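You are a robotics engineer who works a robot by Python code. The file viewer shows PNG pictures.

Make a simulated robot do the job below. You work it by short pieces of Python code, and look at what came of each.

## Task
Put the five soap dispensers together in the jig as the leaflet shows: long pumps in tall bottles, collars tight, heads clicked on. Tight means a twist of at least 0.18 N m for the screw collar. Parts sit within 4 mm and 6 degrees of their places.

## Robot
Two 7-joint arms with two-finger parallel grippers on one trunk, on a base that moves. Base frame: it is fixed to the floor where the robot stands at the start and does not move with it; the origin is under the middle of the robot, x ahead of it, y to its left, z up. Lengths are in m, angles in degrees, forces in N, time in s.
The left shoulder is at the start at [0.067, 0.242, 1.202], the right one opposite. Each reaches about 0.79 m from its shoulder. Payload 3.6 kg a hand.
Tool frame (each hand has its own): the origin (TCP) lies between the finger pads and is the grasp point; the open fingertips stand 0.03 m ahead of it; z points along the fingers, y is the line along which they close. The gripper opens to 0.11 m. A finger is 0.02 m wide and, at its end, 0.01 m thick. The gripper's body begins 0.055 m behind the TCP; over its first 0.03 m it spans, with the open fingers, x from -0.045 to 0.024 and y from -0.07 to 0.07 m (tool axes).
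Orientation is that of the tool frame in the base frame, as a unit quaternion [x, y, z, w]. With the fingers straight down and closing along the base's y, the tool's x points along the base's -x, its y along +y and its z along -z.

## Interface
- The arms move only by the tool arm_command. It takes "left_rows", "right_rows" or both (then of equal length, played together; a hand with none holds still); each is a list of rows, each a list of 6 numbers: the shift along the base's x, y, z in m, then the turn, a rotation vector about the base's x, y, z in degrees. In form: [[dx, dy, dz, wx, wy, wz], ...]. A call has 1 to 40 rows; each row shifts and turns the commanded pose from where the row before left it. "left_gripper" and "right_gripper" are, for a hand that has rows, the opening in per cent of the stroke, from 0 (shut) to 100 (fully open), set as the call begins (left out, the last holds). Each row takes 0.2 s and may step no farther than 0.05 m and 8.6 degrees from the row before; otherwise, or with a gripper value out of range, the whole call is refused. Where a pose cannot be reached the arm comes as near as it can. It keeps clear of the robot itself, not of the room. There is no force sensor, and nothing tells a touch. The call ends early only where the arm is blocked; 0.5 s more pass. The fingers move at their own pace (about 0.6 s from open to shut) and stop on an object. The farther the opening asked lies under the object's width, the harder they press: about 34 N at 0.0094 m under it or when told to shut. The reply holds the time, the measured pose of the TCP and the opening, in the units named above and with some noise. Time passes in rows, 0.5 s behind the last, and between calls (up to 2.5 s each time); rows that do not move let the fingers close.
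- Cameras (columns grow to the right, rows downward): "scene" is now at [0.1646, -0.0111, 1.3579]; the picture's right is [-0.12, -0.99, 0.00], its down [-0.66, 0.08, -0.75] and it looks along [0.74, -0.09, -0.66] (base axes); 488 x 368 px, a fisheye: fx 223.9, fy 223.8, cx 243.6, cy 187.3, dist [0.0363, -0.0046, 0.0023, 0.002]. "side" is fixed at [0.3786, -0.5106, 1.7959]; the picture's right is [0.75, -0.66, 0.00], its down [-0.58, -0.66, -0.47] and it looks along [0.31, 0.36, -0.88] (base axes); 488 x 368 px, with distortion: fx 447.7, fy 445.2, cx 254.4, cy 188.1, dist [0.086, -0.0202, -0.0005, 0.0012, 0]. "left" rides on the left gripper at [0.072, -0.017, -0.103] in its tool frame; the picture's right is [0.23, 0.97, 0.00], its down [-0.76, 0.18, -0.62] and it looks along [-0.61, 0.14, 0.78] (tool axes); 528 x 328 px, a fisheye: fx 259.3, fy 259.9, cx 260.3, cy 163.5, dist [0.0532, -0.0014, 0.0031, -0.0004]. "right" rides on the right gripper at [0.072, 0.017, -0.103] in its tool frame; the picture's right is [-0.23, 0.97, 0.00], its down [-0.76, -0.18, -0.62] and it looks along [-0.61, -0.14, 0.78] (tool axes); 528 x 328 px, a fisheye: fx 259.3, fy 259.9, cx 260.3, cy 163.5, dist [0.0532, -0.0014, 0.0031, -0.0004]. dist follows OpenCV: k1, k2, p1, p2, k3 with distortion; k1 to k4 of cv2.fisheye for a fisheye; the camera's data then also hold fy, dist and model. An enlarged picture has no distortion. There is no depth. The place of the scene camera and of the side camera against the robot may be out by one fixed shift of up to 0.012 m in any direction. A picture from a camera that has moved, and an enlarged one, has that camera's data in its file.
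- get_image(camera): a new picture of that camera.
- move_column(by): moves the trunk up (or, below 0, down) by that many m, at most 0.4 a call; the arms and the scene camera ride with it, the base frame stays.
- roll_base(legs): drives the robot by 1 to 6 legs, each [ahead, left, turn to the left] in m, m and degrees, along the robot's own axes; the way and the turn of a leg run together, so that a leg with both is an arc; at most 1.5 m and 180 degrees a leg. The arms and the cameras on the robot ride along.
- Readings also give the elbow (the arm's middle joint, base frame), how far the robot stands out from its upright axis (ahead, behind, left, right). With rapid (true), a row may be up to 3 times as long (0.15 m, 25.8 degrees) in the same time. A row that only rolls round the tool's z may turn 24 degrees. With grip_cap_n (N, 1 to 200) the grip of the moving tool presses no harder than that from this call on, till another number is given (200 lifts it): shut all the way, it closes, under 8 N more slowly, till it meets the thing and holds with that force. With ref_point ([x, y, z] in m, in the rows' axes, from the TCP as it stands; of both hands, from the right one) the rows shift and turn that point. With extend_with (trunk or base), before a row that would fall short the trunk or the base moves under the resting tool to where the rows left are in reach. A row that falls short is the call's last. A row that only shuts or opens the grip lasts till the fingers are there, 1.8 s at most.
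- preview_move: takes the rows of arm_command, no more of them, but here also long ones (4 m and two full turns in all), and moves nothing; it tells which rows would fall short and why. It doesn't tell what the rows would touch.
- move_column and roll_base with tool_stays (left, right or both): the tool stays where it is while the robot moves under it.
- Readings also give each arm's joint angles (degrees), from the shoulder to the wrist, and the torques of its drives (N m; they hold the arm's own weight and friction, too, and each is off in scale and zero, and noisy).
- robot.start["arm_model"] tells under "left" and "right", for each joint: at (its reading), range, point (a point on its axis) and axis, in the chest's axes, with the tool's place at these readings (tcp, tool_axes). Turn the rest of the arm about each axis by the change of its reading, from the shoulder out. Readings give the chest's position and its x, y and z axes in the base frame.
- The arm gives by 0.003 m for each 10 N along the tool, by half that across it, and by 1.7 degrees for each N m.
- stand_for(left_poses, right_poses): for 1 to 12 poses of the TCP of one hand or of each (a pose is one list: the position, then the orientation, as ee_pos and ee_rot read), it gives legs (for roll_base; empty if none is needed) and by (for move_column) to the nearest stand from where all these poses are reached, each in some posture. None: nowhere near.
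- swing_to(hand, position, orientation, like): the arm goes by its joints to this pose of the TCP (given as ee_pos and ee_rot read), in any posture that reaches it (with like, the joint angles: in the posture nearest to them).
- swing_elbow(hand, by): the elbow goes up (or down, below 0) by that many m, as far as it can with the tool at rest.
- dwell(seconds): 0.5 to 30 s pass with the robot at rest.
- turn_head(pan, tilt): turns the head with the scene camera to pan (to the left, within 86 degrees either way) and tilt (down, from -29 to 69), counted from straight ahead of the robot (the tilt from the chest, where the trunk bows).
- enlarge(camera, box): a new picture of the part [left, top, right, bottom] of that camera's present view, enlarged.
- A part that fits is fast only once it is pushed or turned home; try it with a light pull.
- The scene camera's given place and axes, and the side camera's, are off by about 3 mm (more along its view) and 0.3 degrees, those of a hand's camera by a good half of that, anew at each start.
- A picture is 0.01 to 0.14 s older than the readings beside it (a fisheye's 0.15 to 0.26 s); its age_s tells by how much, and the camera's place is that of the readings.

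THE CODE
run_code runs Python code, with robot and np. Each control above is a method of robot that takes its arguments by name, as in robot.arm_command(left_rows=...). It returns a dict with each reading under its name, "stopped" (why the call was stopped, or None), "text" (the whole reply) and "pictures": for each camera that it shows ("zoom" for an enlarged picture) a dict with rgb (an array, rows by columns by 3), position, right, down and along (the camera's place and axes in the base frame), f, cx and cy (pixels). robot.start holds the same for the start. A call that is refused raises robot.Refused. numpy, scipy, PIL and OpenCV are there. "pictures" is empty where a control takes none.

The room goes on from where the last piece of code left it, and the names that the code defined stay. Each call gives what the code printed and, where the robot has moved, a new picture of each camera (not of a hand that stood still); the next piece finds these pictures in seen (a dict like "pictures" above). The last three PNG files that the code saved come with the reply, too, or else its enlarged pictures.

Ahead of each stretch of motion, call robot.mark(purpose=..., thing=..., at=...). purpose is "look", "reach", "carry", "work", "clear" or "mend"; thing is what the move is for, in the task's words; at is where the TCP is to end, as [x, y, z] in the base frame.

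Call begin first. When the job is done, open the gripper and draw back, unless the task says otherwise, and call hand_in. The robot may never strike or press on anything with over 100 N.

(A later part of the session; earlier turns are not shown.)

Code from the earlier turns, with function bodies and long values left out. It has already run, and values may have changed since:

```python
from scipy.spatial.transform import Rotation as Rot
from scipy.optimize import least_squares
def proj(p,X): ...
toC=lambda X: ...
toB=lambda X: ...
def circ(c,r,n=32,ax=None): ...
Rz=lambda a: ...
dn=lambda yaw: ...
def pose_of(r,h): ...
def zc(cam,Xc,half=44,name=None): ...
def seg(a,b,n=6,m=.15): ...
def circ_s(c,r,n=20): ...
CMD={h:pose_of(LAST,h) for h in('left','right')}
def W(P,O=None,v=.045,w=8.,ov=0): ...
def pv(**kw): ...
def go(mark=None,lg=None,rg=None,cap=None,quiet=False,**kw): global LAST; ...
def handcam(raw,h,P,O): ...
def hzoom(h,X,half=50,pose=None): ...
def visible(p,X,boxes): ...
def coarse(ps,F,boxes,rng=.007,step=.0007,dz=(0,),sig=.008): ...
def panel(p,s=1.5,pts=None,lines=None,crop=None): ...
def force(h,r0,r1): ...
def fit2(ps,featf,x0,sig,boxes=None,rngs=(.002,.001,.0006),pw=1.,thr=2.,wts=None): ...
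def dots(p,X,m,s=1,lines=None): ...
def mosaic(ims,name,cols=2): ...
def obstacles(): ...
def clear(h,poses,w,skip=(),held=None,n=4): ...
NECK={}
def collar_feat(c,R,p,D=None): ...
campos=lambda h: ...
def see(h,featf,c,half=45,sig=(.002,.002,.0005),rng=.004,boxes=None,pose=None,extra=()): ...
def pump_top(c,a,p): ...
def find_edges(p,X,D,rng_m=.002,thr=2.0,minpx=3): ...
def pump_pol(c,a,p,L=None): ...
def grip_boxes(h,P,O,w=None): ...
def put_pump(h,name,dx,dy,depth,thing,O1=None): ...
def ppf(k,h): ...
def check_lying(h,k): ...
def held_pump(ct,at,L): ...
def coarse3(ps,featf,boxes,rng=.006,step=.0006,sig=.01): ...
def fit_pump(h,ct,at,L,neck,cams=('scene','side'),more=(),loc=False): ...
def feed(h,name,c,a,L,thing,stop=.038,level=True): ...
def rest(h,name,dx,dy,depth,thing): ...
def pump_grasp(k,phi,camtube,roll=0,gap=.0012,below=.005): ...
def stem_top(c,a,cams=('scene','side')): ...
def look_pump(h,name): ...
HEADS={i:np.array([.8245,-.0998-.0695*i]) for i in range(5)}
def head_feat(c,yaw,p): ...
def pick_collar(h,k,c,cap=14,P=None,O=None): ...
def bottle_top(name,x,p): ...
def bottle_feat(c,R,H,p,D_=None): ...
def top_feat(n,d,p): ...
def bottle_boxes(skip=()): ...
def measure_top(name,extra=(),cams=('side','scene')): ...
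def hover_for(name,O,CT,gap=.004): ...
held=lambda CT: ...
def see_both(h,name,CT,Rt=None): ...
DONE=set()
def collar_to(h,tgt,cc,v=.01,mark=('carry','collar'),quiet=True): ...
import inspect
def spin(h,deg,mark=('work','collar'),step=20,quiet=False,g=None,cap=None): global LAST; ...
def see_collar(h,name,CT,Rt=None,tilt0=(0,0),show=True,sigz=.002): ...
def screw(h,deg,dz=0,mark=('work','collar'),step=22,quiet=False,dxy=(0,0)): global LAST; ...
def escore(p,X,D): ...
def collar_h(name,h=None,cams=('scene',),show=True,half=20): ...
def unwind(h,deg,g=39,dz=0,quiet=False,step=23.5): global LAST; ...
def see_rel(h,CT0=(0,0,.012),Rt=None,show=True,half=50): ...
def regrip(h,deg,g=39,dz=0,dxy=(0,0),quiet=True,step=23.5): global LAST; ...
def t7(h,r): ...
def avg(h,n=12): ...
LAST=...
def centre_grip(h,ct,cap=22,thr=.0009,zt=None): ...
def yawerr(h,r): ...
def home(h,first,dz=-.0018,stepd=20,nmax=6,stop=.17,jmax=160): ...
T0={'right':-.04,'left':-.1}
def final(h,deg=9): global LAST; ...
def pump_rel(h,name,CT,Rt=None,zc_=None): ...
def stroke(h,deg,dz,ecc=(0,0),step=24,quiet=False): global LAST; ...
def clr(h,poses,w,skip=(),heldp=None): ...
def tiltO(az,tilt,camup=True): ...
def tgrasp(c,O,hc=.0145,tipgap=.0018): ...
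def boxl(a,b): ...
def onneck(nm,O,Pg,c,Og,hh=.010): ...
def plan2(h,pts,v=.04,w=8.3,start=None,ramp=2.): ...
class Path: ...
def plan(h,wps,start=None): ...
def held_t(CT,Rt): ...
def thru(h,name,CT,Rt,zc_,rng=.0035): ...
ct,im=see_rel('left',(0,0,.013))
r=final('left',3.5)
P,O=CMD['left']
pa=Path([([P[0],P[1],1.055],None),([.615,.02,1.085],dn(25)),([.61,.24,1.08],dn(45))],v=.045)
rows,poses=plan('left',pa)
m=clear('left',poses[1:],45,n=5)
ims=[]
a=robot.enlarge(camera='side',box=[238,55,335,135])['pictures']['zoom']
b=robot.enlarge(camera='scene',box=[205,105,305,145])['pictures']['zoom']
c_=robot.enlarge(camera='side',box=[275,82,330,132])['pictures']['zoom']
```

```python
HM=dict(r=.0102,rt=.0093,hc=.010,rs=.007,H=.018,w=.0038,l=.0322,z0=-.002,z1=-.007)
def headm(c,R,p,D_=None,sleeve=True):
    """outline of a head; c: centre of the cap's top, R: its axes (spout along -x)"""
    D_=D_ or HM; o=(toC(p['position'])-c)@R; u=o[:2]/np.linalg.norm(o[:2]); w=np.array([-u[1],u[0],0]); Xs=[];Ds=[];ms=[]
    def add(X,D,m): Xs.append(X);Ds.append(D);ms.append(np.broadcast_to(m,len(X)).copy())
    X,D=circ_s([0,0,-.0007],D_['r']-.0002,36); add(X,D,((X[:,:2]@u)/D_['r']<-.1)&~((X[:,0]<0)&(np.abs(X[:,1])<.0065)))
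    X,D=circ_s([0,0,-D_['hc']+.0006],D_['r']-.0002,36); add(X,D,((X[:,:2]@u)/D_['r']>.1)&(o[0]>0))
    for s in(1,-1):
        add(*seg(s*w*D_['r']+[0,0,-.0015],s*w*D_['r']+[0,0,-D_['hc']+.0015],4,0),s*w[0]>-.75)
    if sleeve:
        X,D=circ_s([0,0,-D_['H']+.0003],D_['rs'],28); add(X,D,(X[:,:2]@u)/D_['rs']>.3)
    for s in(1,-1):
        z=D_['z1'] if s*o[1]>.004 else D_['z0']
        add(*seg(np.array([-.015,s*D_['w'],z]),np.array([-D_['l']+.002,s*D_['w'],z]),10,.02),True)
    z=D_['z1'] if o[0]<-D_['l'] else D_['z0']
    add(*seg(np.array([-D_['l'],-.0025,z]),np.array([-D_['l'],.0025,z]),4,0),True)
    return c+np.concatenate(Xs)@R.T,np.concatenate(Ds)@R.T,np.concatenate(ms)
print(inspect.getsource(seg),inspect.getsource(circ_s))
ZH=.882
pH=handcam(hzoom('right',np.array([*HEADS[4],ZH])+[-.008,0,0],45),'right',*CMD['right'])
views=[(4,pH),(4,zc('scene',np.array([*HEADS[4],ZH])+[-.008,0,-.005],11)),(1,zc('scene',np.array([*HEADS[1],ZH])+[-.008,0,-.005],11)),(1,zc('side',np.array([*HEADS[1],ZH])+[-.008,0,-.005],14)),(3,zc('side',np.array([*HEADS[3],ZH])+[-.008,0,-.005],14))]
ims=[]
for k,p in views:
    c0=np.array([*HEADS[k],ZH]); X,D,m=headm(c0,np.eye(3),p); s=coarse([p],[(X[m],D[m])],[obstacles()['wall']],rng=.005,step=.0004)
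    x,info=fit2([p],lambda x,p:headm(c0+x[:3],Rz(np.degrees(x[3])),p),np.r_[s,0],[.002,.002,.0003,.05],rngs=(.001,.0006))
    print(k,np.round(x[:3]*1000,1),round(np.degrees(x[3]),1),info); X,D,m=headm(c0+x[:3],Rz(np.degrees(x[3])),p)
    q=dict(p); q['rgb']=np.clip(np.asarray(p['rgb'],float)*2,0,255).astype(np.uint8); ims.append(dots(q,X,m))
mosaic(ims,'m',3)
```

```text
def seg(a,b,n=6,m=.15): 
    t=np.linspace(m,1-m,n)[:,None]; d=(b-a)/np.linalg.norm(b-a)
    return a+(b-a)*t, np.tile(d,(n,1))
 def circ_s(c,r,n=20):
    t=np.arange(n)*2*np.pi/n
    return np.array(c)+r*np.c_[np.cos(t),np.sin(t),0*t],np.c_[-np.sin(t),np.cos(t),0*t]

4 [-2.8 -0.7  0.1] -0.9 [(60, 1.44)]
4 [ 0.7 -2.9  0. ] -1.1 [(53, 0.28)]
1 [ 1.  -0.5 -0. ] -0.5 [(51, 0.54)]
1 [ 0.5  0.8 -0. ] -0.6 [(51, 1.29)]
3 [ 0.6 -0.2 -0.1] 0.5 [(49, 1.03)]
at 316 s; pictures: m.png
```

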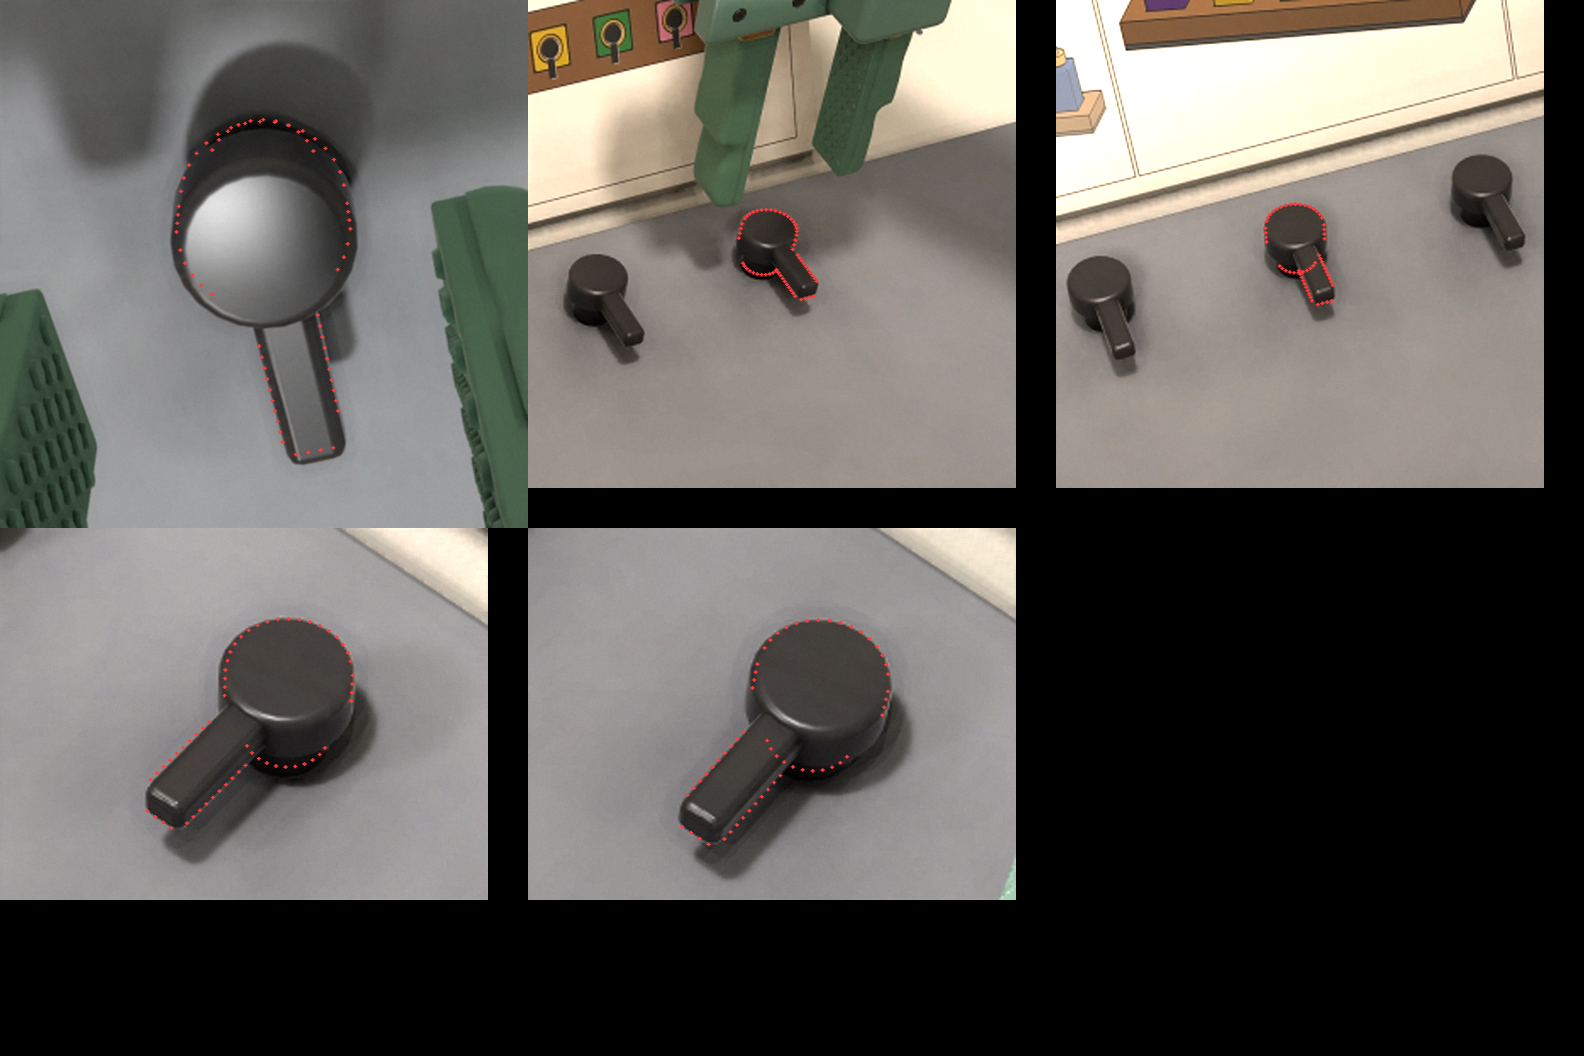

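```python
def headm(c,R,p,D_=None,sleeve=True):
    """outline of a head; c: centre of the cap's top, R: its axes (spout along -x); D holds tangents and outward normals"""
    D_=D_ or HM; o=(toC(p['position'])-c)@R; u=o[:2]/np.linalg.norm(o[:2]); w=np.array([-u[1],u[0],0]); Xs=[];Ds=[];ms=[];Ns=[]
    def add(X,D,N,m): Xs.append(X);Ds.append(D);Ns.append(np.broadcast_to(N,X.shape).copy());ms.append(np.broadcast_to(m,len(X)).copy())
    rad=lambda X:X*[1,1,0]/np.linalg.norm(X[:,:2],axis=1)[:,None]
    X,D=circ_s([0,0,-.0009],D_['r']-.0002,36); add(X,D,rad(X),(rad(X)[:,:2]@u<-.1)&~((X[:,0]<0)&(np.abs(X[:,1])<.007)))
    X,D=circ_s([0,0,-D_['hc']+.0009],D_['r']-.0002,36); add(X,D,rad(X),(rad(X)[:,:2]@u>.1)&(rad(X)[:,:2]@u<.6)&(X[:,0]>-.006))
    for s in(1,-1): add(*seg(s*w*D_['r']+[0,0,-.0015],s*w*D_['r']+[0,0,-D_['hc']+.0015],4,0),s*w,s*w[0]>-.75)
    X,D=circ_s([0,0,-D_['H']+.0003],D_['rs'],28); add(X,D,rad(X),(rad(X)[:,:2]@u>.6)&sleeve&((o[0]>0)|(np.abs(X[:,1]-o[1]*(.012/o[2])*-1)>1)))
    for s in(1,-1):
        z=D_['z1'] if s*o[1]>.004 else D_['z0']
        add(*seg(np.array([-.017,s*D_['w'],z]),np.array([-D_['l']+.002,s*D_['w'],z]),10,.02),np.array([0,s,0.]),True)
    z=D_['z1'] if o[0]<-D_['l'] else D_['z0']
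    add(*seg(np.array([-D_['l'],-.0022,z]),np.array([-D_['l'],.0022,z]),5,0),np.array([-1.,0,0]),True)
    return c+np.concatenate(Xs)@R.T,np.c_[np.concatenate(Ds)@R.T,np.concatenate(Ns)@R.T],np.concatenate(ms)
HM.update(r=.0108,hc=.011,rs=.008,H=.019,w=.0039,l=.033)
ks=['r','hc','w','l','z0','z1']; init={0:[-3.1,-.7],1:[.7,-2.9],2:[1,-.5],3:[.4,.9],4:[.5,-.1]}
x=np.r_[[HM[k] for k in ks],np.concatenate([[init[i][0]*1e-3,init[i][1]*1e-3,0] for i in range(5)]),0]
def mod(x,i,sl=False):
    D_=dict(HM,**dict(zip(ks,x[:6]))); k,p=views[i]; y=x[6+3*i:9+3*i]
    return headm(np.array([*HEADS[k],ZH])+[y[0],y[1],x[-1] if i==0 else 0],Rz(np.degrees(y[2])),p,D_,sl)
x0=x.copy(); sig=np.r_[[.0008,.0015,.0005,.001,.001,.001],[.002,.002,.03]*5,.001]
for rg in(.001,.0007,.0005):
    obs=[]
    for i,(k,p) in enumerate(views):
        X,D,m=mod(x,i); e,nr,ok=find_edges(p,X,D,rng_m=rg); ok&=m; obs.append((e[ok],nr[ok],ok))
    def rs(x,det=False):
        r=[((proj(views[i][1],toB(mod(x,i)[0][ok]))-e)*nr).sum(1) for i,(e,nr,ok) in enumerate(obs)]
        return r if det else np.concatenate([np.sign(a)*np.sqrt(np.log1p(a**2)) for a in r]+[(x-x0)/sig])
    x=least_squares(rs,x,x_scale=sig).x
print(dict(zip(ks,np.round(x[:6]*1000,2))),np.round(x[6:21].reshape(5,3)*[1000,1000,57.3],1),x[-1],[(len(r),round(np.median(abs(r)),2)) for r in rs(x,True)])
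HM.update(zip(ks,map(float,x[:6]))); ims=[]
for i,(k,p) in enumerate(views):
    X,D,m=mod(x,i,True); q=dict(p); q['rgb']=np.clip(np.asarray(p['rgb'],float)*2,0,255).astype(np.uint8); ims.append(dots(q,X,m))
mosaic(ims,'m',3)
```

```text
{'r': np.float64(10.76), 'hc': np.float64(9.8), 'w': np.float64(3.7), 'l': np.float64(31.85), 'z0': np.float64(-2.34), 'z1': np.float64(-6.24)} [[-3.2 -0.6 -0. ]
 [ 0.4 -2.5  0.7]
 [ 0.3 -0.3  0.4]
 [-0.2  0.9  0.2]
 [-0.  -0.3 -1.6]] 0.002812511085923699 [(47, np.float64(0.25)), (53, np.float64(0.34)), (55, np.float64(0.33)), (53, np.float64(0.35)), (48, np.float64(0.46))]
at 316 s; pictures: m.png
```

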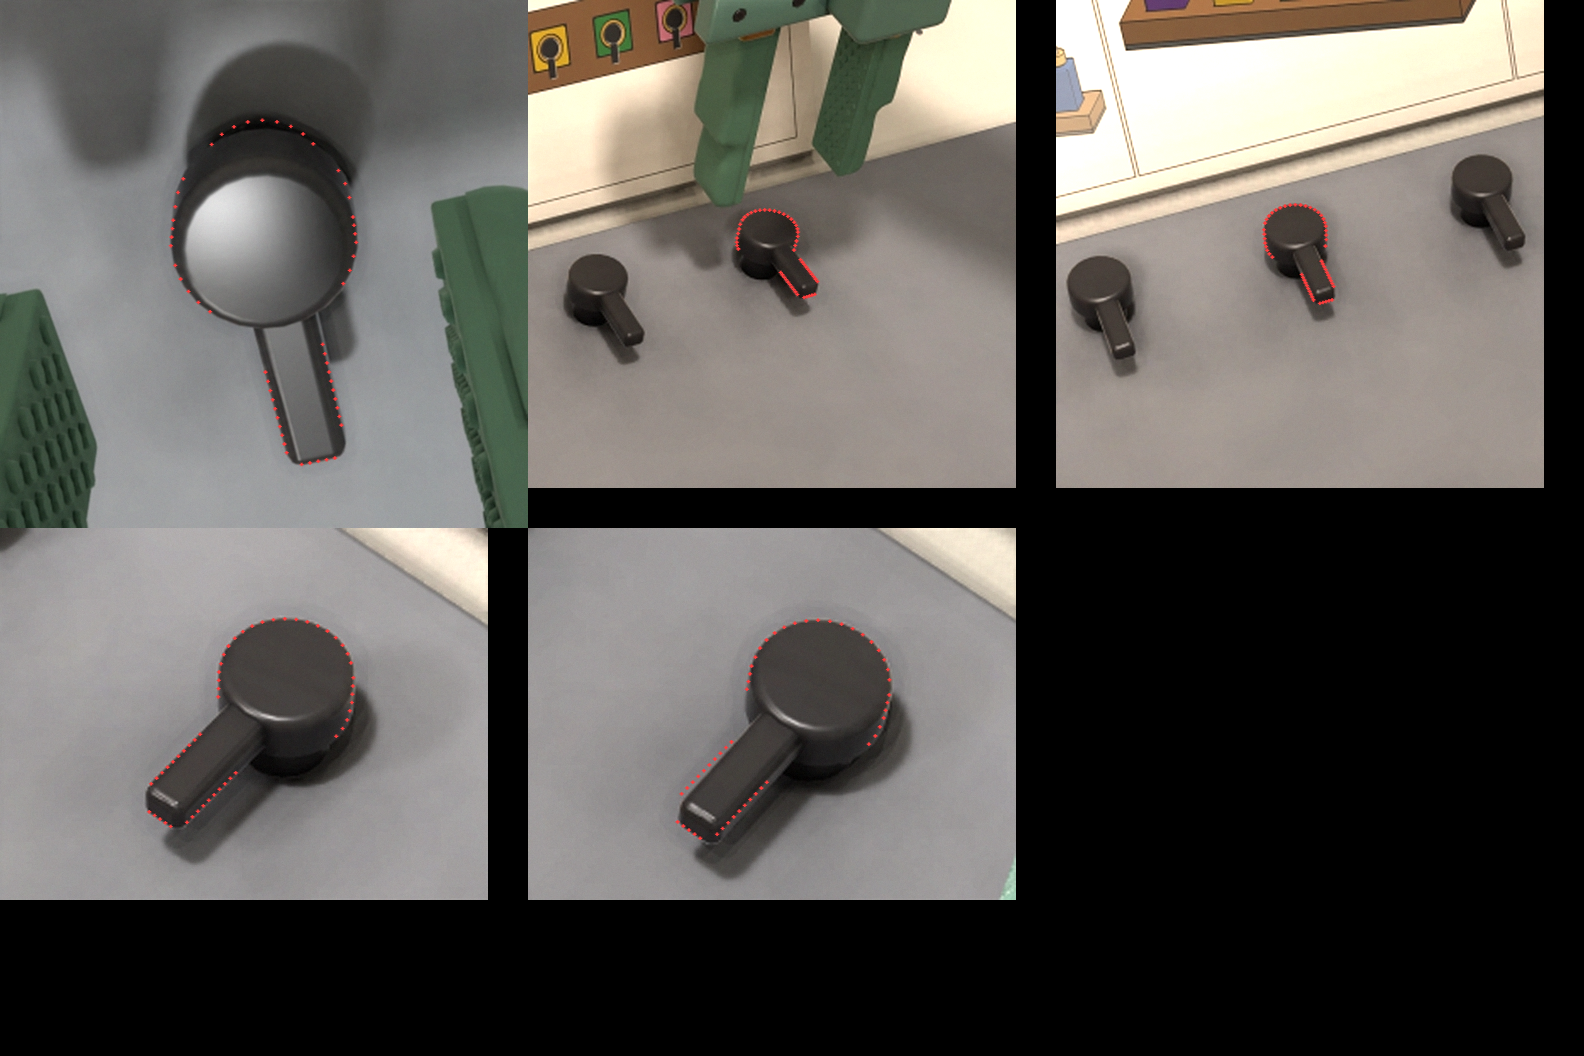

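```python
HM.update(r=.0109,l=.032,w=.0038)
def see_head(h,c,R=None,sig=(.002,.002,.0008),rng=.005,half=48,sleeve=False,pose=None,tilt=.0005):
    R=np.eye(3) if R is None else R
    P,O=pose or CMD[h]; p=handcam(hzoom(h,c+R@[-.008,0,0],half,pose=(P,O)),h,P,O); gb=grip_boxes(h,P,O)
    Rf=lambda x:Rot.from_rotvec([0,x[4],x[3]]).as_matrix()@R
    ff=lambda x,p:headm(c+x[:3],Rf(x),p,sleeve=sleeve)
    X,D,m=ff(np.zeros(5),p); s=coarse([p],[(X[m],D[m,:3])],gb,rng=rng,step=.0004)
    x,info=fit2([p],ff,np.r_[s,0,0],[*sig,.04,tilt],boxes=gb,rngs=(.0012,.0007,.0005))
    X,D,m=ff(x,p); q=dict(p); q['rgb']=np.clip(np.asarray(p['rgb'],float)*1.6,0,255).astype(np.uint8)
    print('head shift mm',np.round(x[:3]*1000,1),'yaw',round(np.degrees(x[3]),1),'pitch',round(np.degrees(x[4]),1),info,'in tool',np.round((c+x[:3]-P)@O*1000,1))
    return c+x[:3],Rf(x),dots(q,X,m&visible(p,X,gb))
cH=np.array([*HEADS[4],ZH]); c1,R1,im0=see_head('right',cH)
CMD['right']=(CMD['right'][0]-(c1-cH)*[1,1,0],CMD['right'][1])
r0=LAST
r=go(('reach','head'),rg=32,right=[W([cH[0],cH[1],.8955],v=.018)]); print(force('right',r0,r))
c1,R1,im=see_head('right',cH)
P,O=CMD['right']; FL=[P+np.array([[xx,s*.016,-.03],[xx,s*.016,.0285],[-xx,s*.016,.0285],[-xx,s*.016,-.03]])@O.T for s in(1,-1) for xx in(.009,)]
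mosaic([im0,im,panel(zc('scene',cH,11),1,lines=FL)],'m',3)
```

```text
head shift mm [-4.1 -0.4  1.1] yaw -0.0 pitch 0.0 [(47, 0.43)] in tool [-4.1  0.4 51.9]
rows 4 t 316.8 chest z 1.2071
right P [ 0.8202 -0.3779  0.8966] dP mm [-4.3 -0.1  1.1] dR [-0.3  0.4  0.1] grip 0.0317 
   q [84.2, 44.2, -89.8, 67.6, -123.6, 93.7, -4.8] tau [17.34, 1.58, 6.22, 0.89, -0.16, -0.11, 0.02] elbow [ 0.552 -0.463  1.15 ]
[-0.2  0.5  0. ]
head shift mm [ 0.1 -0.3 -0. ] yaw -0.1 pitch 0.0 [(45, 0.76)] in tool [ 0.1  0.3 13.5]
at 317 s; pictures: scene, right, side, m.png
```

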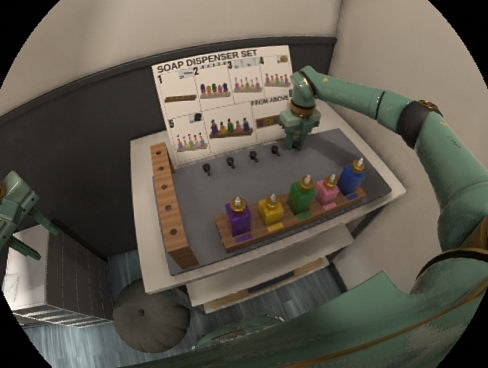

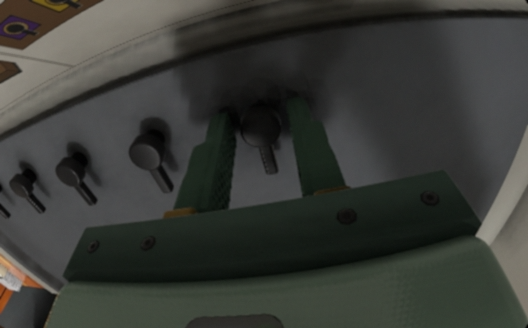

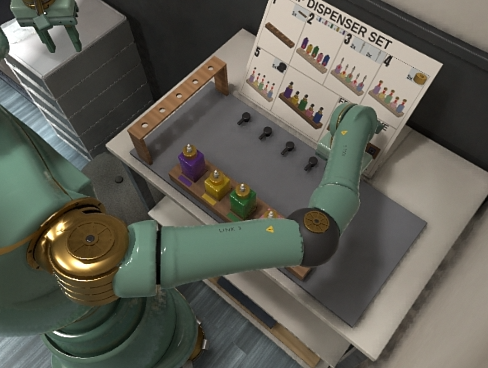

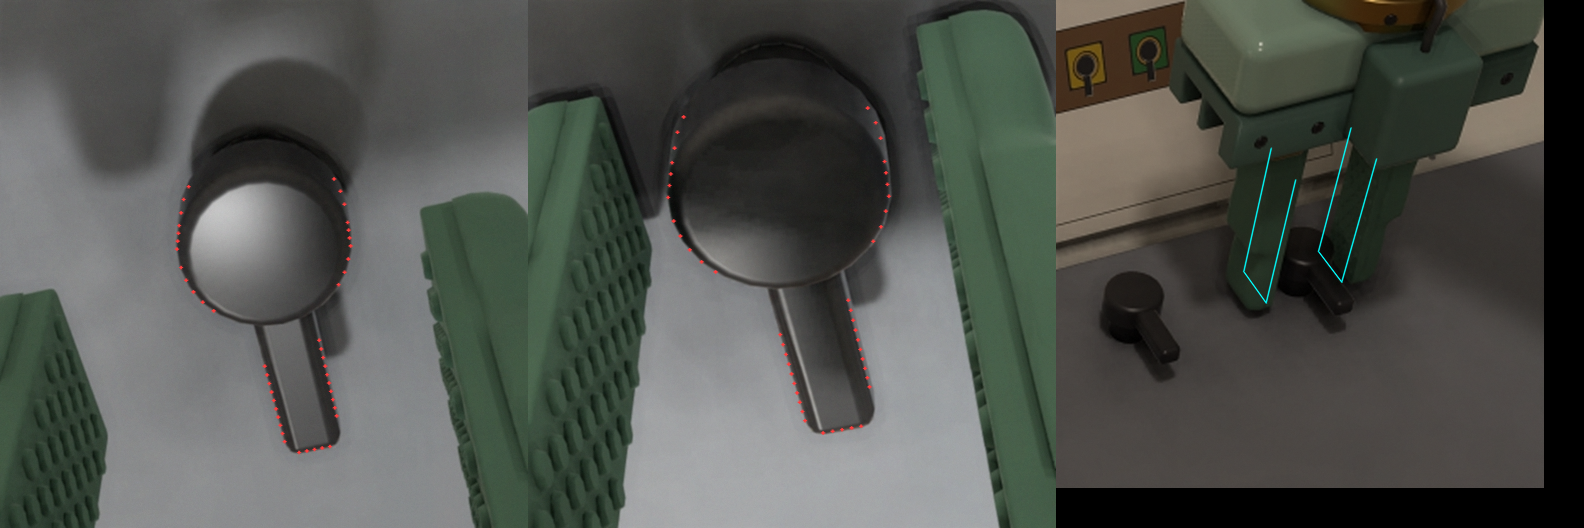

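```python
r=go(rg=0,cap=200,right=[],quiet=True); print(r['right_grip_width'])
P,O=CMD['right']; CMD['right']=(P+[-.002,0,0],O); P,O=CMD['right']
HT=np.array([0.0001,0,.0135]); HEADS.pop(4)
def held_head(HT): return np.concatenate([circ(HT+[0,0,z],rr,12) for z,rr in((0,.011),(.011,.011),(.0195,.008))]+[HT+np.array([[-.032,s*.004,z] for s in(1,-1) for z in(.002,.007)])])
def head_hover(name,gap=.005): return NECK[name]+[0,0,.0245+gap+.0195+HT[2]]
H_=head_hover('blue')
pa=Path([(P+[-.004,0,.035],None),([.73,-.395,1.03],None),(H_+[.012,.002,.024],None),(H_+[0,0,.012],None),(H_,None)],v=.04)
rows,poses=plan('right',pa); print(len(rows)); m=clear('right',poses[1:],22,held=held_head(HT),n=5); assert m>.003
assert 'every row' in pv(right=pa)['text']
go(('carry','head'),right=pa)
P,O=CMD['right']; c1,R1,im=see_head('right',P+O@HT,sleeve=True,tilt=.03)
n=NECK['blue']
mosaic([im,panel(hzoom('right',n+[0,0,.02],45),1),panel(zc('scene',n+[0,0,.028],16),1),panel(zc('side',n+[0,0,.028],20),1)],'m',2)
```

```text
0.0199
10
clear: held-blue_top 4 mm @9, held-mat 8 mm @0, tip-blue_top 9 mm @9, tip-mat 11 mm @0, held-blue_neck 30 mm @9
every row is in reach
rows 10 t 319.8 chest z 1.207
right P [ 0.6111 -0.4237  1.0424] dP mm [-1.9 -4.2 -3.7] dR [-0.2  0.4  0.2] grip 0.0199 
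   q [102.5, 85.5, -89.5, 123.1, -125.6, 116.5, -1.9] tau [7.82, -2.35, 6.14, -0.18, -0.06, -0.1, -0.02] elbow [ 0.369 -0.573  1.208]
head shift mm [-0.2  0.3  0.5] yaw -0.6 pitch 0.5 [(37, 0.78)] in tool [-0.1 -0.3 13. ]
at 320 s; pictures: scene, right, side, m.png
```

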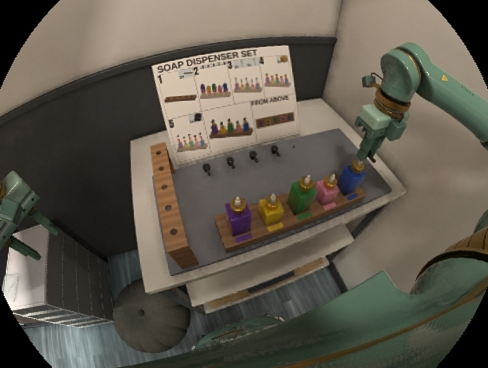

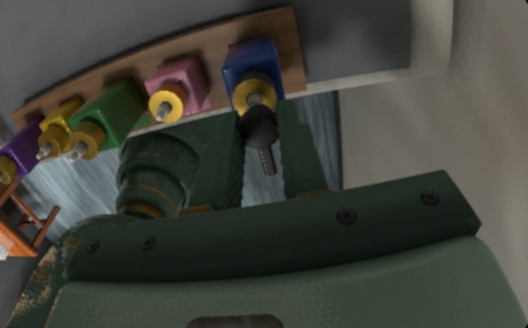

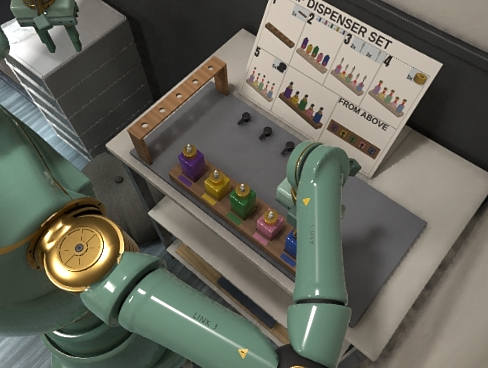

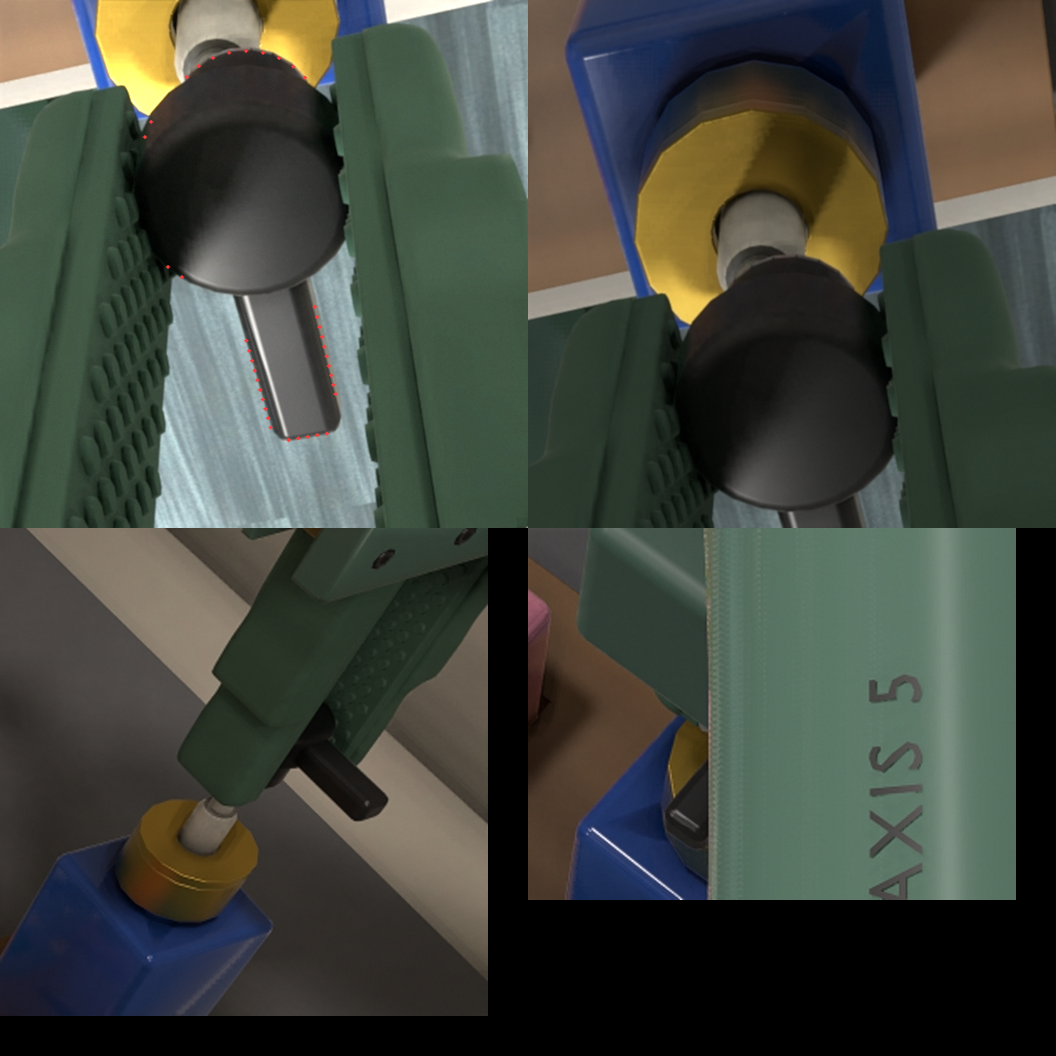

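```python
def stemm(n,d,p,top=True):
    """collar on the neck n and the pump (offset d) as p sees them"""
    cc=n+[0,0,.0045]; X,D,m=collar_feat(cc,np.eye(3),p); o=toC(p['position'])-n; u=np.r_[o[:2]/np.linalg.norm(o[:2]),0]; w=np.array([-u[1],u[0],0])
    m=m.copy(); m[32:48]=False; a=n+[d[0],d[1],0]
    hid=(np.abs((X-cc)@w)<.0065)&((X-cc)@u<0); m&=~hid
    Xs=[X];Ds=[D];ms=[m]
    X,D=circ_s(cc,.0146,32); Xs.append(X);Ds.append(D);ms.append((X-cc)@u>.004)
    for s in(1,-1):
        X,D=seg(a+s*w*.005+[0,0,.0065],a+s*w*.005+[0,0,.0155],8,0); Xs.append(X);Ds.append(D);ms.append(np.ones(8,bool))
        X,D=seg(a+s*w*.0028+[0,0,.0195],a+s*w*.0028+[0,0,.0235],3,0); Xs.append(X);Ds.append(D);ms.append(np.full(3,top))
    X,D=circ_s(a+[0,0,.0168],.0046,20); Xs.append(X);Ds.append(D);ms.append((X-a)@u>.002)
    return np.concatenate(Xs),np.concatenate(Ds),np.concatenate(ms)
def head_boxes(c,R=np.eye(3)):
    return [(c+R@[0,0,-.005],R@Rz(a),np.array([.0097,.0097,.0048])) for a in(0,45)]+[(c+R@[0,0,-.0145],R@Rz(a),np.array([.007,.007,.0045])) for a in(0,45)]+[(c+R@[-.02,0,-.0045],R,np.array([.0125,.004,.003]))]
def stereo(h,name,c0,cams=('scene',),gripped=True,show=True,R0=np.eye(3),w_mm=None):
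    n=NECK[name]; P,O=CMD[h]; views=[]
    if gripped or h: views.append(('hand',handcam(hzoom(h,(n+c0)/2+[-.004,0,0],62),h,P,O)))
    for cam in cams: views.append((cam,zc(cam,(n+c0)/2+[-.006,0,.0],16 if cam=='scene' else 22)))
    gb=grip_boxes(h,P,O); sh=[]; hh=[]
    for cam,p in views:   # each group on its own first
        X,D,m=stemm(n,[0,0],p); sh.append(coarse([p],[(X[m],D[m])],gb+head_boxes(c0),rng=.007,step=.0004))
        X,D,m=headm(c0,R0,p,sleeve=cam=='hand'); hh.append(coarse([p],[(X[m],D[m,:3])],gb,rng=.002 if cam=='hand' else .006,step=.0004))
    out=[]; ims=[]
    for (cam,p),s,t in zip(views,sh,hh):
        gbs=[(c+t,R,hf) for c,R,hf in gb]
        x,ih=fit2([p],lambda x,p:headm(c0+x[:3],Rz(np.degrees(x[3]))@R0,p,sleeve=cam=='hand'),np.r_[t,0],[.002,.002,.001,.01 if cam!='hand' else .03],boxes=gbs,rngs=(.001,.0006,.0004))
        bx=gbs+head_boxes(c0+x[:3])
        y,is_=fit2([p],lambda y,p:stemm(n+y[:3],y[3:],p),np.r_[s,0,0],[.002,.002,.0005,.0004,.0004],boxes=bx,rngs=(.001,.0006,.0004))
        hc=c0+x[:3]; top=n+y[:3]+[y[3],y[4],.0245]; cp=toC(p['position'])
        out.append((cam,cp,hc,top,np.degrees(x[3])))
        X,D,m=headm(hc,Rz(np.degrees(x[3]))@R0,p,sleeve=cam=='hand'); X2,D2,m2=stemm(n+y[:3],y[3:],p)
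        q=dict(p); q['rgb']=np.clip(np.asarray(p['rgb'],float)*1.5,0,255).astype(np.uint8)
        ims.append(dots(q,np.r_[X,X2],np.r_[m&visible(p,X,gbs),m2&visible(p,X2,bx)])); print(' ',cam,'head',np.round(x[:3]*1000,1),'yaw',round(np.degrees(x[3]),1),ih,'stem',np.round(y*1000,1),is_)
    A_=[];b_=[]
    for cam,cp,hc,top,_ in out:   # the head lies on its line of sight; the stem's top is the origin
        v=(hc-cp)/np.linalg.norm(hc-cp); e1=np.cross(v,[0,0,1.]); e1/=np.linalg.norm(e1); e2=np.cross(v,e1); wt=2. if cam=='hand' else 1.
        for e in(e1,e2): A_.append(e*wt); b_.append(e@(hc-top)*wt)
    d=np.linalg.lstsq(np.array(A_),np.array(b_),rcond=None)[0]
    print(name,'head top - stem top mm',np.round(d*1000,1),'resid',np.round((np.array(A_)@d-b_)*1000,1))
    if show: mosaic(ims,'m',3)
    return d
d=stereo('right','blue',c1)
```

```text
hand head [ 0.  -0.1  0.4] yaw -0.7 [(37, 0.62)] stem [-0.3  4.   0.6 -0.7 -0. ] [(45, 0.62)]
  scene head [ 1.  -2.6  0.7] yaw 0.1 [(29, 0.65)] stem [ 0.2  0.6  0.3  0.7 -0.9] [(61, 0.37)]
blue head top - stem top mm [ 0.6 -3.7 24.2] resid [ 0.1  0.1  0.2 -0.1]
at 320 s; pictures: m.png
```

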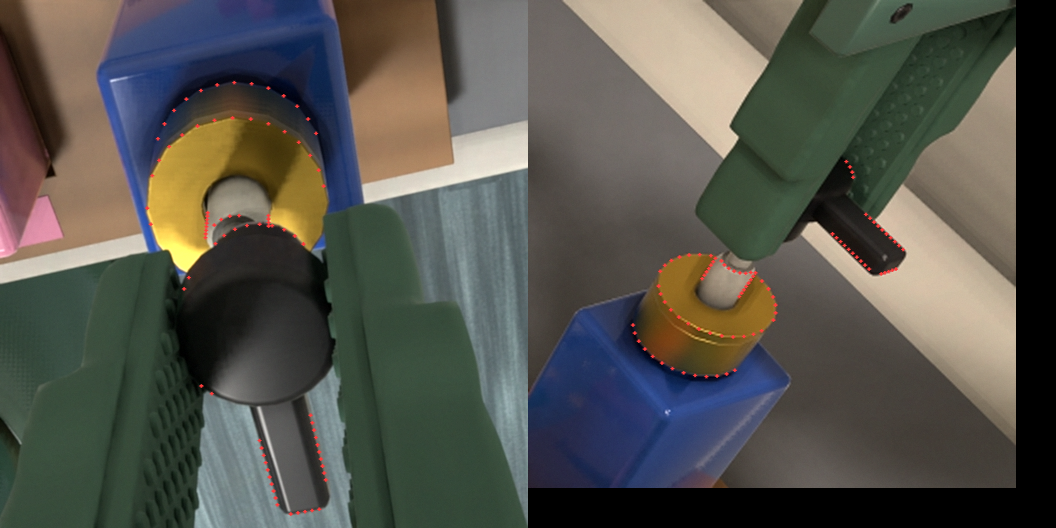

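```python
HT=(c1-P)@O; P,O=CMD['right']
CMD['right']=(NECK['blue']+[0,0,.0245]+d-O@HT,O); P,O=CMD['right']
r0=LAST
r=go(('carry','head'),right=[W(P+[-.0005,.0041,-.0015],v=.01)]); print(force('right',r0,r))
P,O=CMD['right']; d=stereo('right','blue',P+O@HT)
```

```text
rows 1 t 320.4 chest z 1.2071
right P [ 0.6109 -0.4181  1.0424] dP mm [-2.3  1.3 -1.4] dR [-0.3  0.4  0.2] grip 0.0199 
   q [102.3, 85.1, -89.4, 123.8, -125.5, 116.3, -0.7] tau [8.03, -1.81, 6.72, -0.13, -0.02, -0.08, -0.01] elbow [ 0.368 -0.572  1.21 ]
[ 0.2  0.  -1.6]
  hand head [-0.1 -0.   0.2] yaw -0.6 [(37, 0.56)] stem [ 0.1  1.1  0.4 -0.6 -0. ] [(41, 0.57)]
  scene head [0. 0. 0.] yaw 0.0 [(29, 1.61)] stem [ 0.1  0.6  0.2  0.3 -0.2] [(52, 0.38)]
blue head top - stem top mm [ 0.2 -0.6 21.9] resid [-0.  -0.  -0.1  0. ]
at 320 s; pictures: scene, right, side, m.png
```

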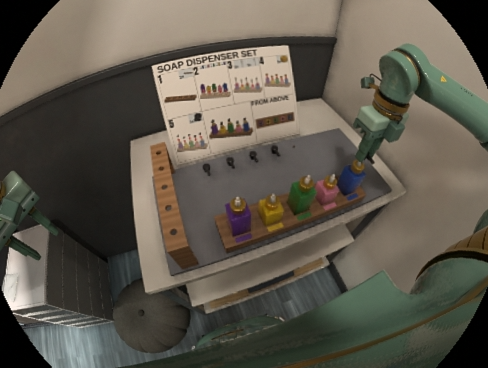

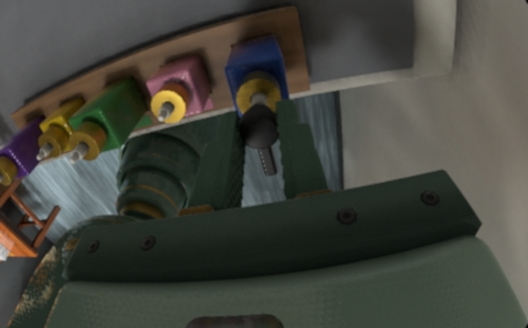

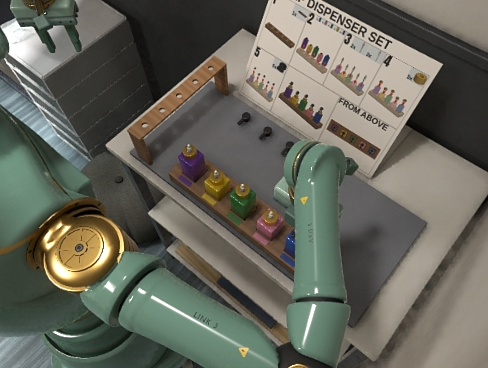

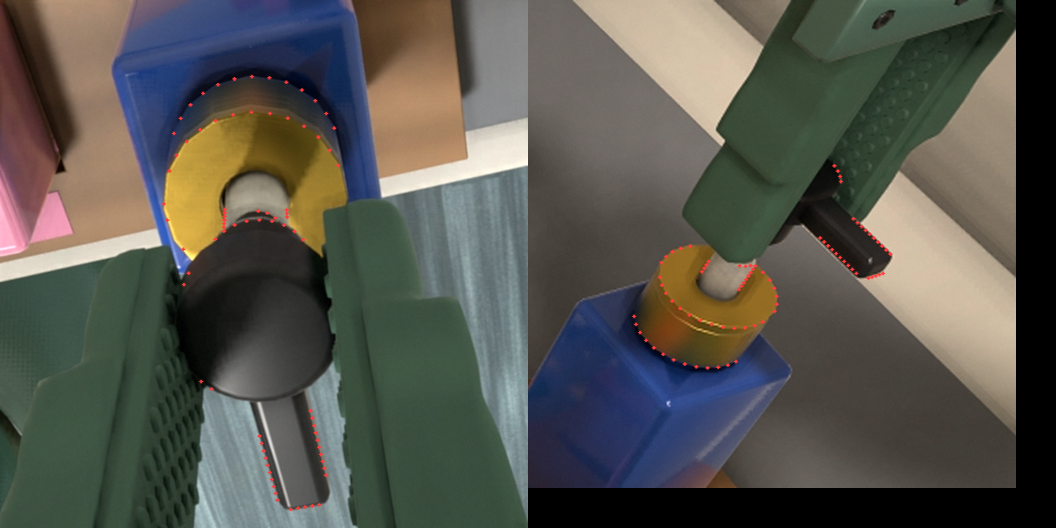

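```python
s_=inspect.getsource(fit2).replace("s=least_squares(rs,x,x_scale=sig,max_nfev=30); x=s.x","xs=x.copy(); s=least_squares(lambda u:rs(xs+u*sig),np.zeros(len(x)),max_nfev=40,diff_step=None); x=xs+s.x*sig")
exec(s_)
for i in range(2): d=stereo('right','blue',P+O@HT)
```

```text
hand head [-0.1 -0.   0.2] yaw -0.6 [(37, 0.56)] stem [ 0.1  1.1  0.4 -0.6 -0. ] [(41, 0.58)]
  scene head [0.2 0.6 0.5] yaw -0.0 [(29, 0.83)] stem [ 0.1  0.6  0.2  0.3 -0.2] [(52, 0.33)]
blue head top - stem top mm [ 0.4 -0.6 22.2] resid [ 0.1  0.1  0.2 -0.1]
  hand head [-0.1 -0.   0.2] yaw -0.6 [(37, 0.54)] stem [ 0.1  1.1  0.4 -0.6 -0. ] [(41, 0.55)]
  scene head [0.2 0.6 0.5] yaw -0.0 [(29, 0.82)] stem [ 0.   0.6  0.2  0.3 -0.2] [(52, 0.35)]
blue head top - stem top mm [ 0.4 -0.6 22.2] resid [ 0.1  0.1  0.2 -0.1]
at 320 s; pictures: m.png
```

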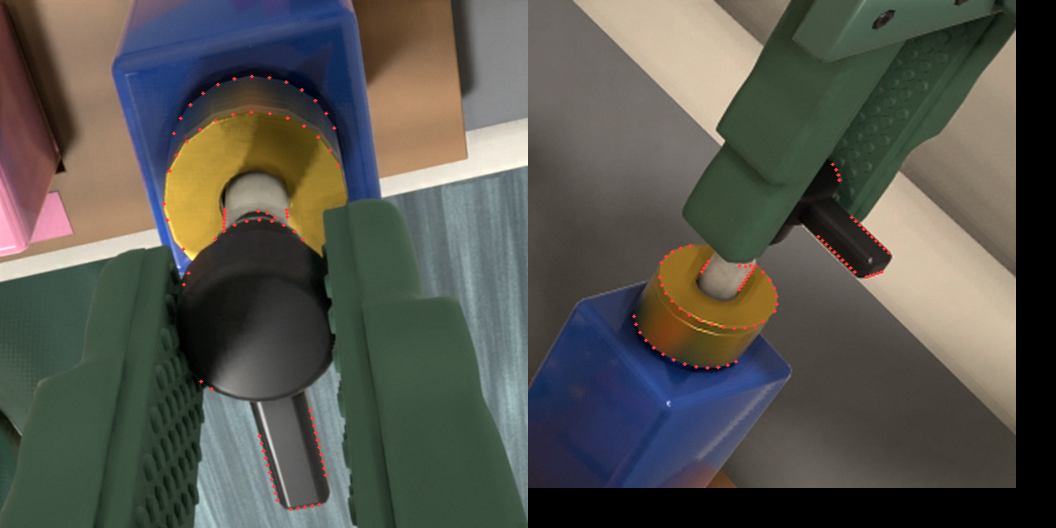

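```python
r0=LAST; P,O=CMD['right']; RF=r0
r=go(('carry','head'),right=[W(P+[-.0001,.0008,-.0012],v=.004),W(P+[-.0001,.0008,-.007],v=.004)]); print(force('right',r0,r))
P,O=CMD['right']; d=stereo('right','blue',P+O@HT)
```

```text
rows 3 t 321.2 chest z 1.207
right P [ 0.6106 -0.4173  1.0396] dP mm [-2.4  1.3  2.8] dR [-0.4  0.2 -0.1] grip 0.0199 
   q [101.8, 85.1, -89.4, 124.1, -125.5, 115.5, 0.2] tau [5.53, -1.49, 4.18, 0.73, 0.14, 0.02, -0.06] elbow [ 0.368 -0.572  1.21 ]
[ 0.7 -0.6  8.5]
  hand head [-0.1  0.1  0.1] yaw -0.5 [(37, 0.63)] stem [ 1.6 -1.5 -0.4 -0.2 -0.1] [(39, 0.59)]
  scene head [ 2.5 -2.8  0.5] yaw 0.1 [(29, 0.63)] stem [-0.2  0.6  0.2  0.2  0. ] [(44, 0.35)]
blue head top - stem top mm [ 0.4  2.3 19.5] resid [-0.2 -0.1 -0.4  0.2]
at 321 s; pictures: scene, side, m.png
```

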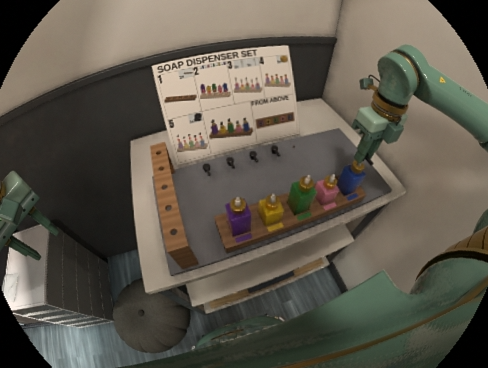

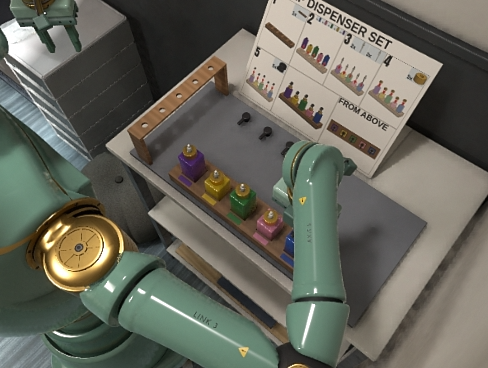

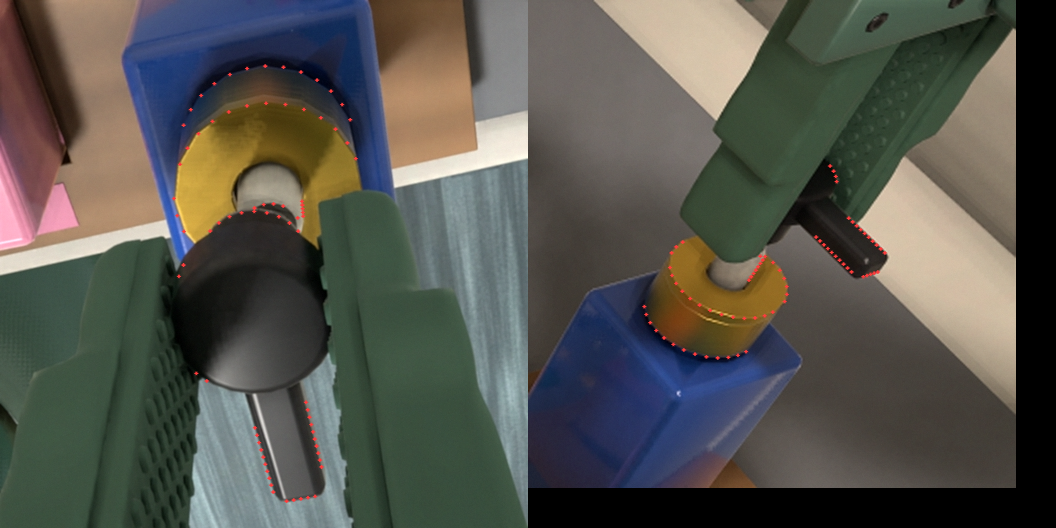

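```python
r0=LAST; P,O=CMD['right']
r=go(('mend','head'),right=[W(P+[0,0,.0052],v=.004)]); print(force('right',r0,r),force('right',RF,r))
P,O=CMD['right']; d=stereo('right','blue',P+O@HT)
```

```text
rows 2 t 321.9 chest z 1.2055
right P [ 0.6104 -0.4162  1.0402] dP mm [-2.7  2.4 -1.8] dR [-0.3  0.4 -0.1] grip 0.0199 
   q [101.9, 85.1, -89.3, 124.2, -125.4, 116.0, 0.0] tau [8.47, -0.84, 6.38, 0.11, -0.01, -0.01, -0.05] elbow [ 0.368 -0.572  1.21 ]
[-0.1  1.1 -8.7] [ 0.6  0.5 -0.2]
  hand head [-0.1  0.   0.2] yaw -0.5 [(37, 0.65)] stem [ 0.3 -1.3  0.5 -0.8 -0.3] [(40, 0.5)]
  scene head [-0.4  3.5  0.3] yaw -0.1 [(29, 0.69)] stem [-0.   0.7  0.1  0.1  0.1] [(45, 0.32)]
blue head top - stem top mm [ 0.2  2.9 20.2] resid [-0. -0. -0.  0.]
at 322 s; pictures: scene, side, m.png
```

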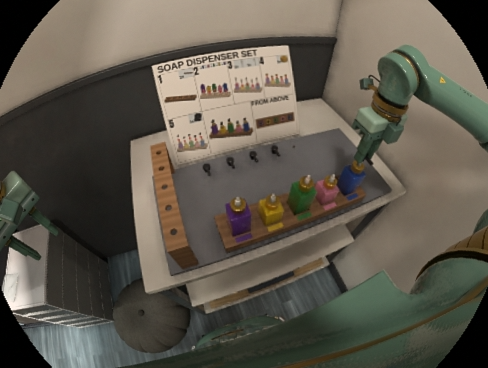

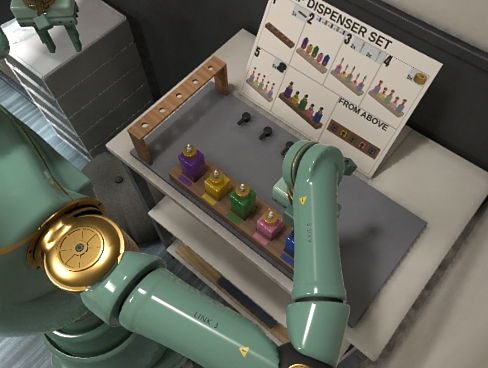

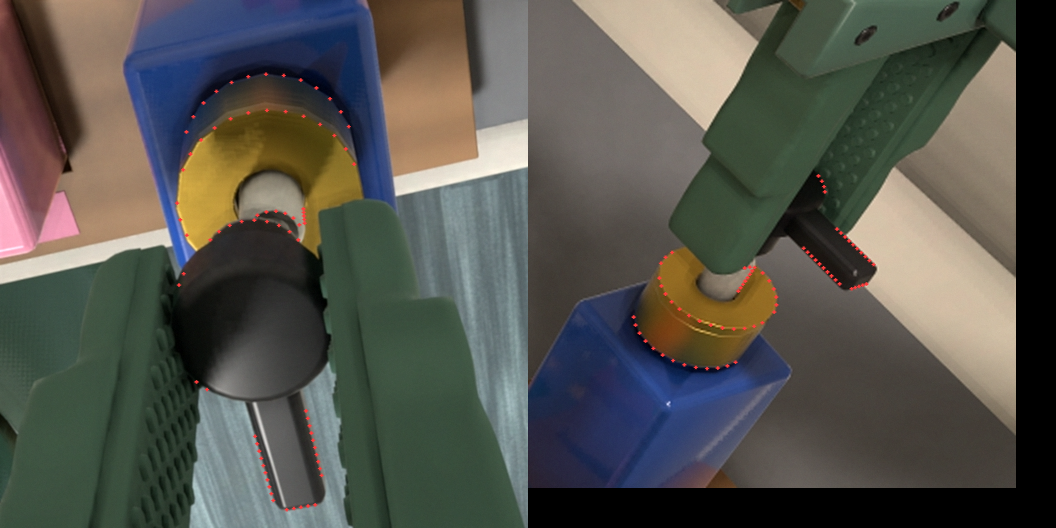

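```python
def nudge(h,d,mark=('carry','head'),hold=3,v=.004):
    """a small shift, then a few rows at rest so that the arm settles"""
    global LAST
    P,O=CMD[h]; d=np.array(d,float); n=max(1,int(np.ceil(np.linalg.norm(d)/v-1e-9)))
    robot.mark(purpose=mark[0],thing=mark[1],at=[float(x) for x in toB(P+d)]); r0=LAST
    r=robot.arm_command(**{h+'_rows':[[*map(float,toB(d/n)),0,0,0]]*n+[[0.]*6]*hold}); LAST=r; CMD[h]=(P+d,O)
    print('t',r['t'],'moved (reading)',np.round((pose_of(r,h)[0]-pose_of(r0,h)[0])*1000,1),'force change',force(h,r0,r),'q',r[h+'_joint angles'],r['stopped'] or '')
    if r['stopped']: CMD[h]=pose_of(r,h); raise RuntimeError(r['text'])
    return r
r=nudge('right',[-.0001,-.003,.0005],mark=('mend','head'))
P,O=CMD['right']; d=stereo('right','blue',P+O@HT)
```

```text
t 322.7 moved (reading) [-0.2 -2.   1.5] force change [-0.3  0.1 -0.2] q [102.0, 85.3, -89.2, 123.9, -125.5, 116.1, -0.7] 
  hand head [-0.1  0.   0.2] yaw -0.5 [(37, 0.6)] stem [ 0.8 -2.2  0.5 -0.7 -0. ] [(41, 0.59)]
  scene head [-0.   3.2  0.2] yaw -0.0 [(29, 0.74)] stem [0.  0.5 0.1 0.2 0.1] [(50, 0.32)]
blue head top - stem top mm [-0.2  0.5 21.3] resid [ 0.   0.   0.1 -0. ]
at 323 s; pictures: scene, side, m.png
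```

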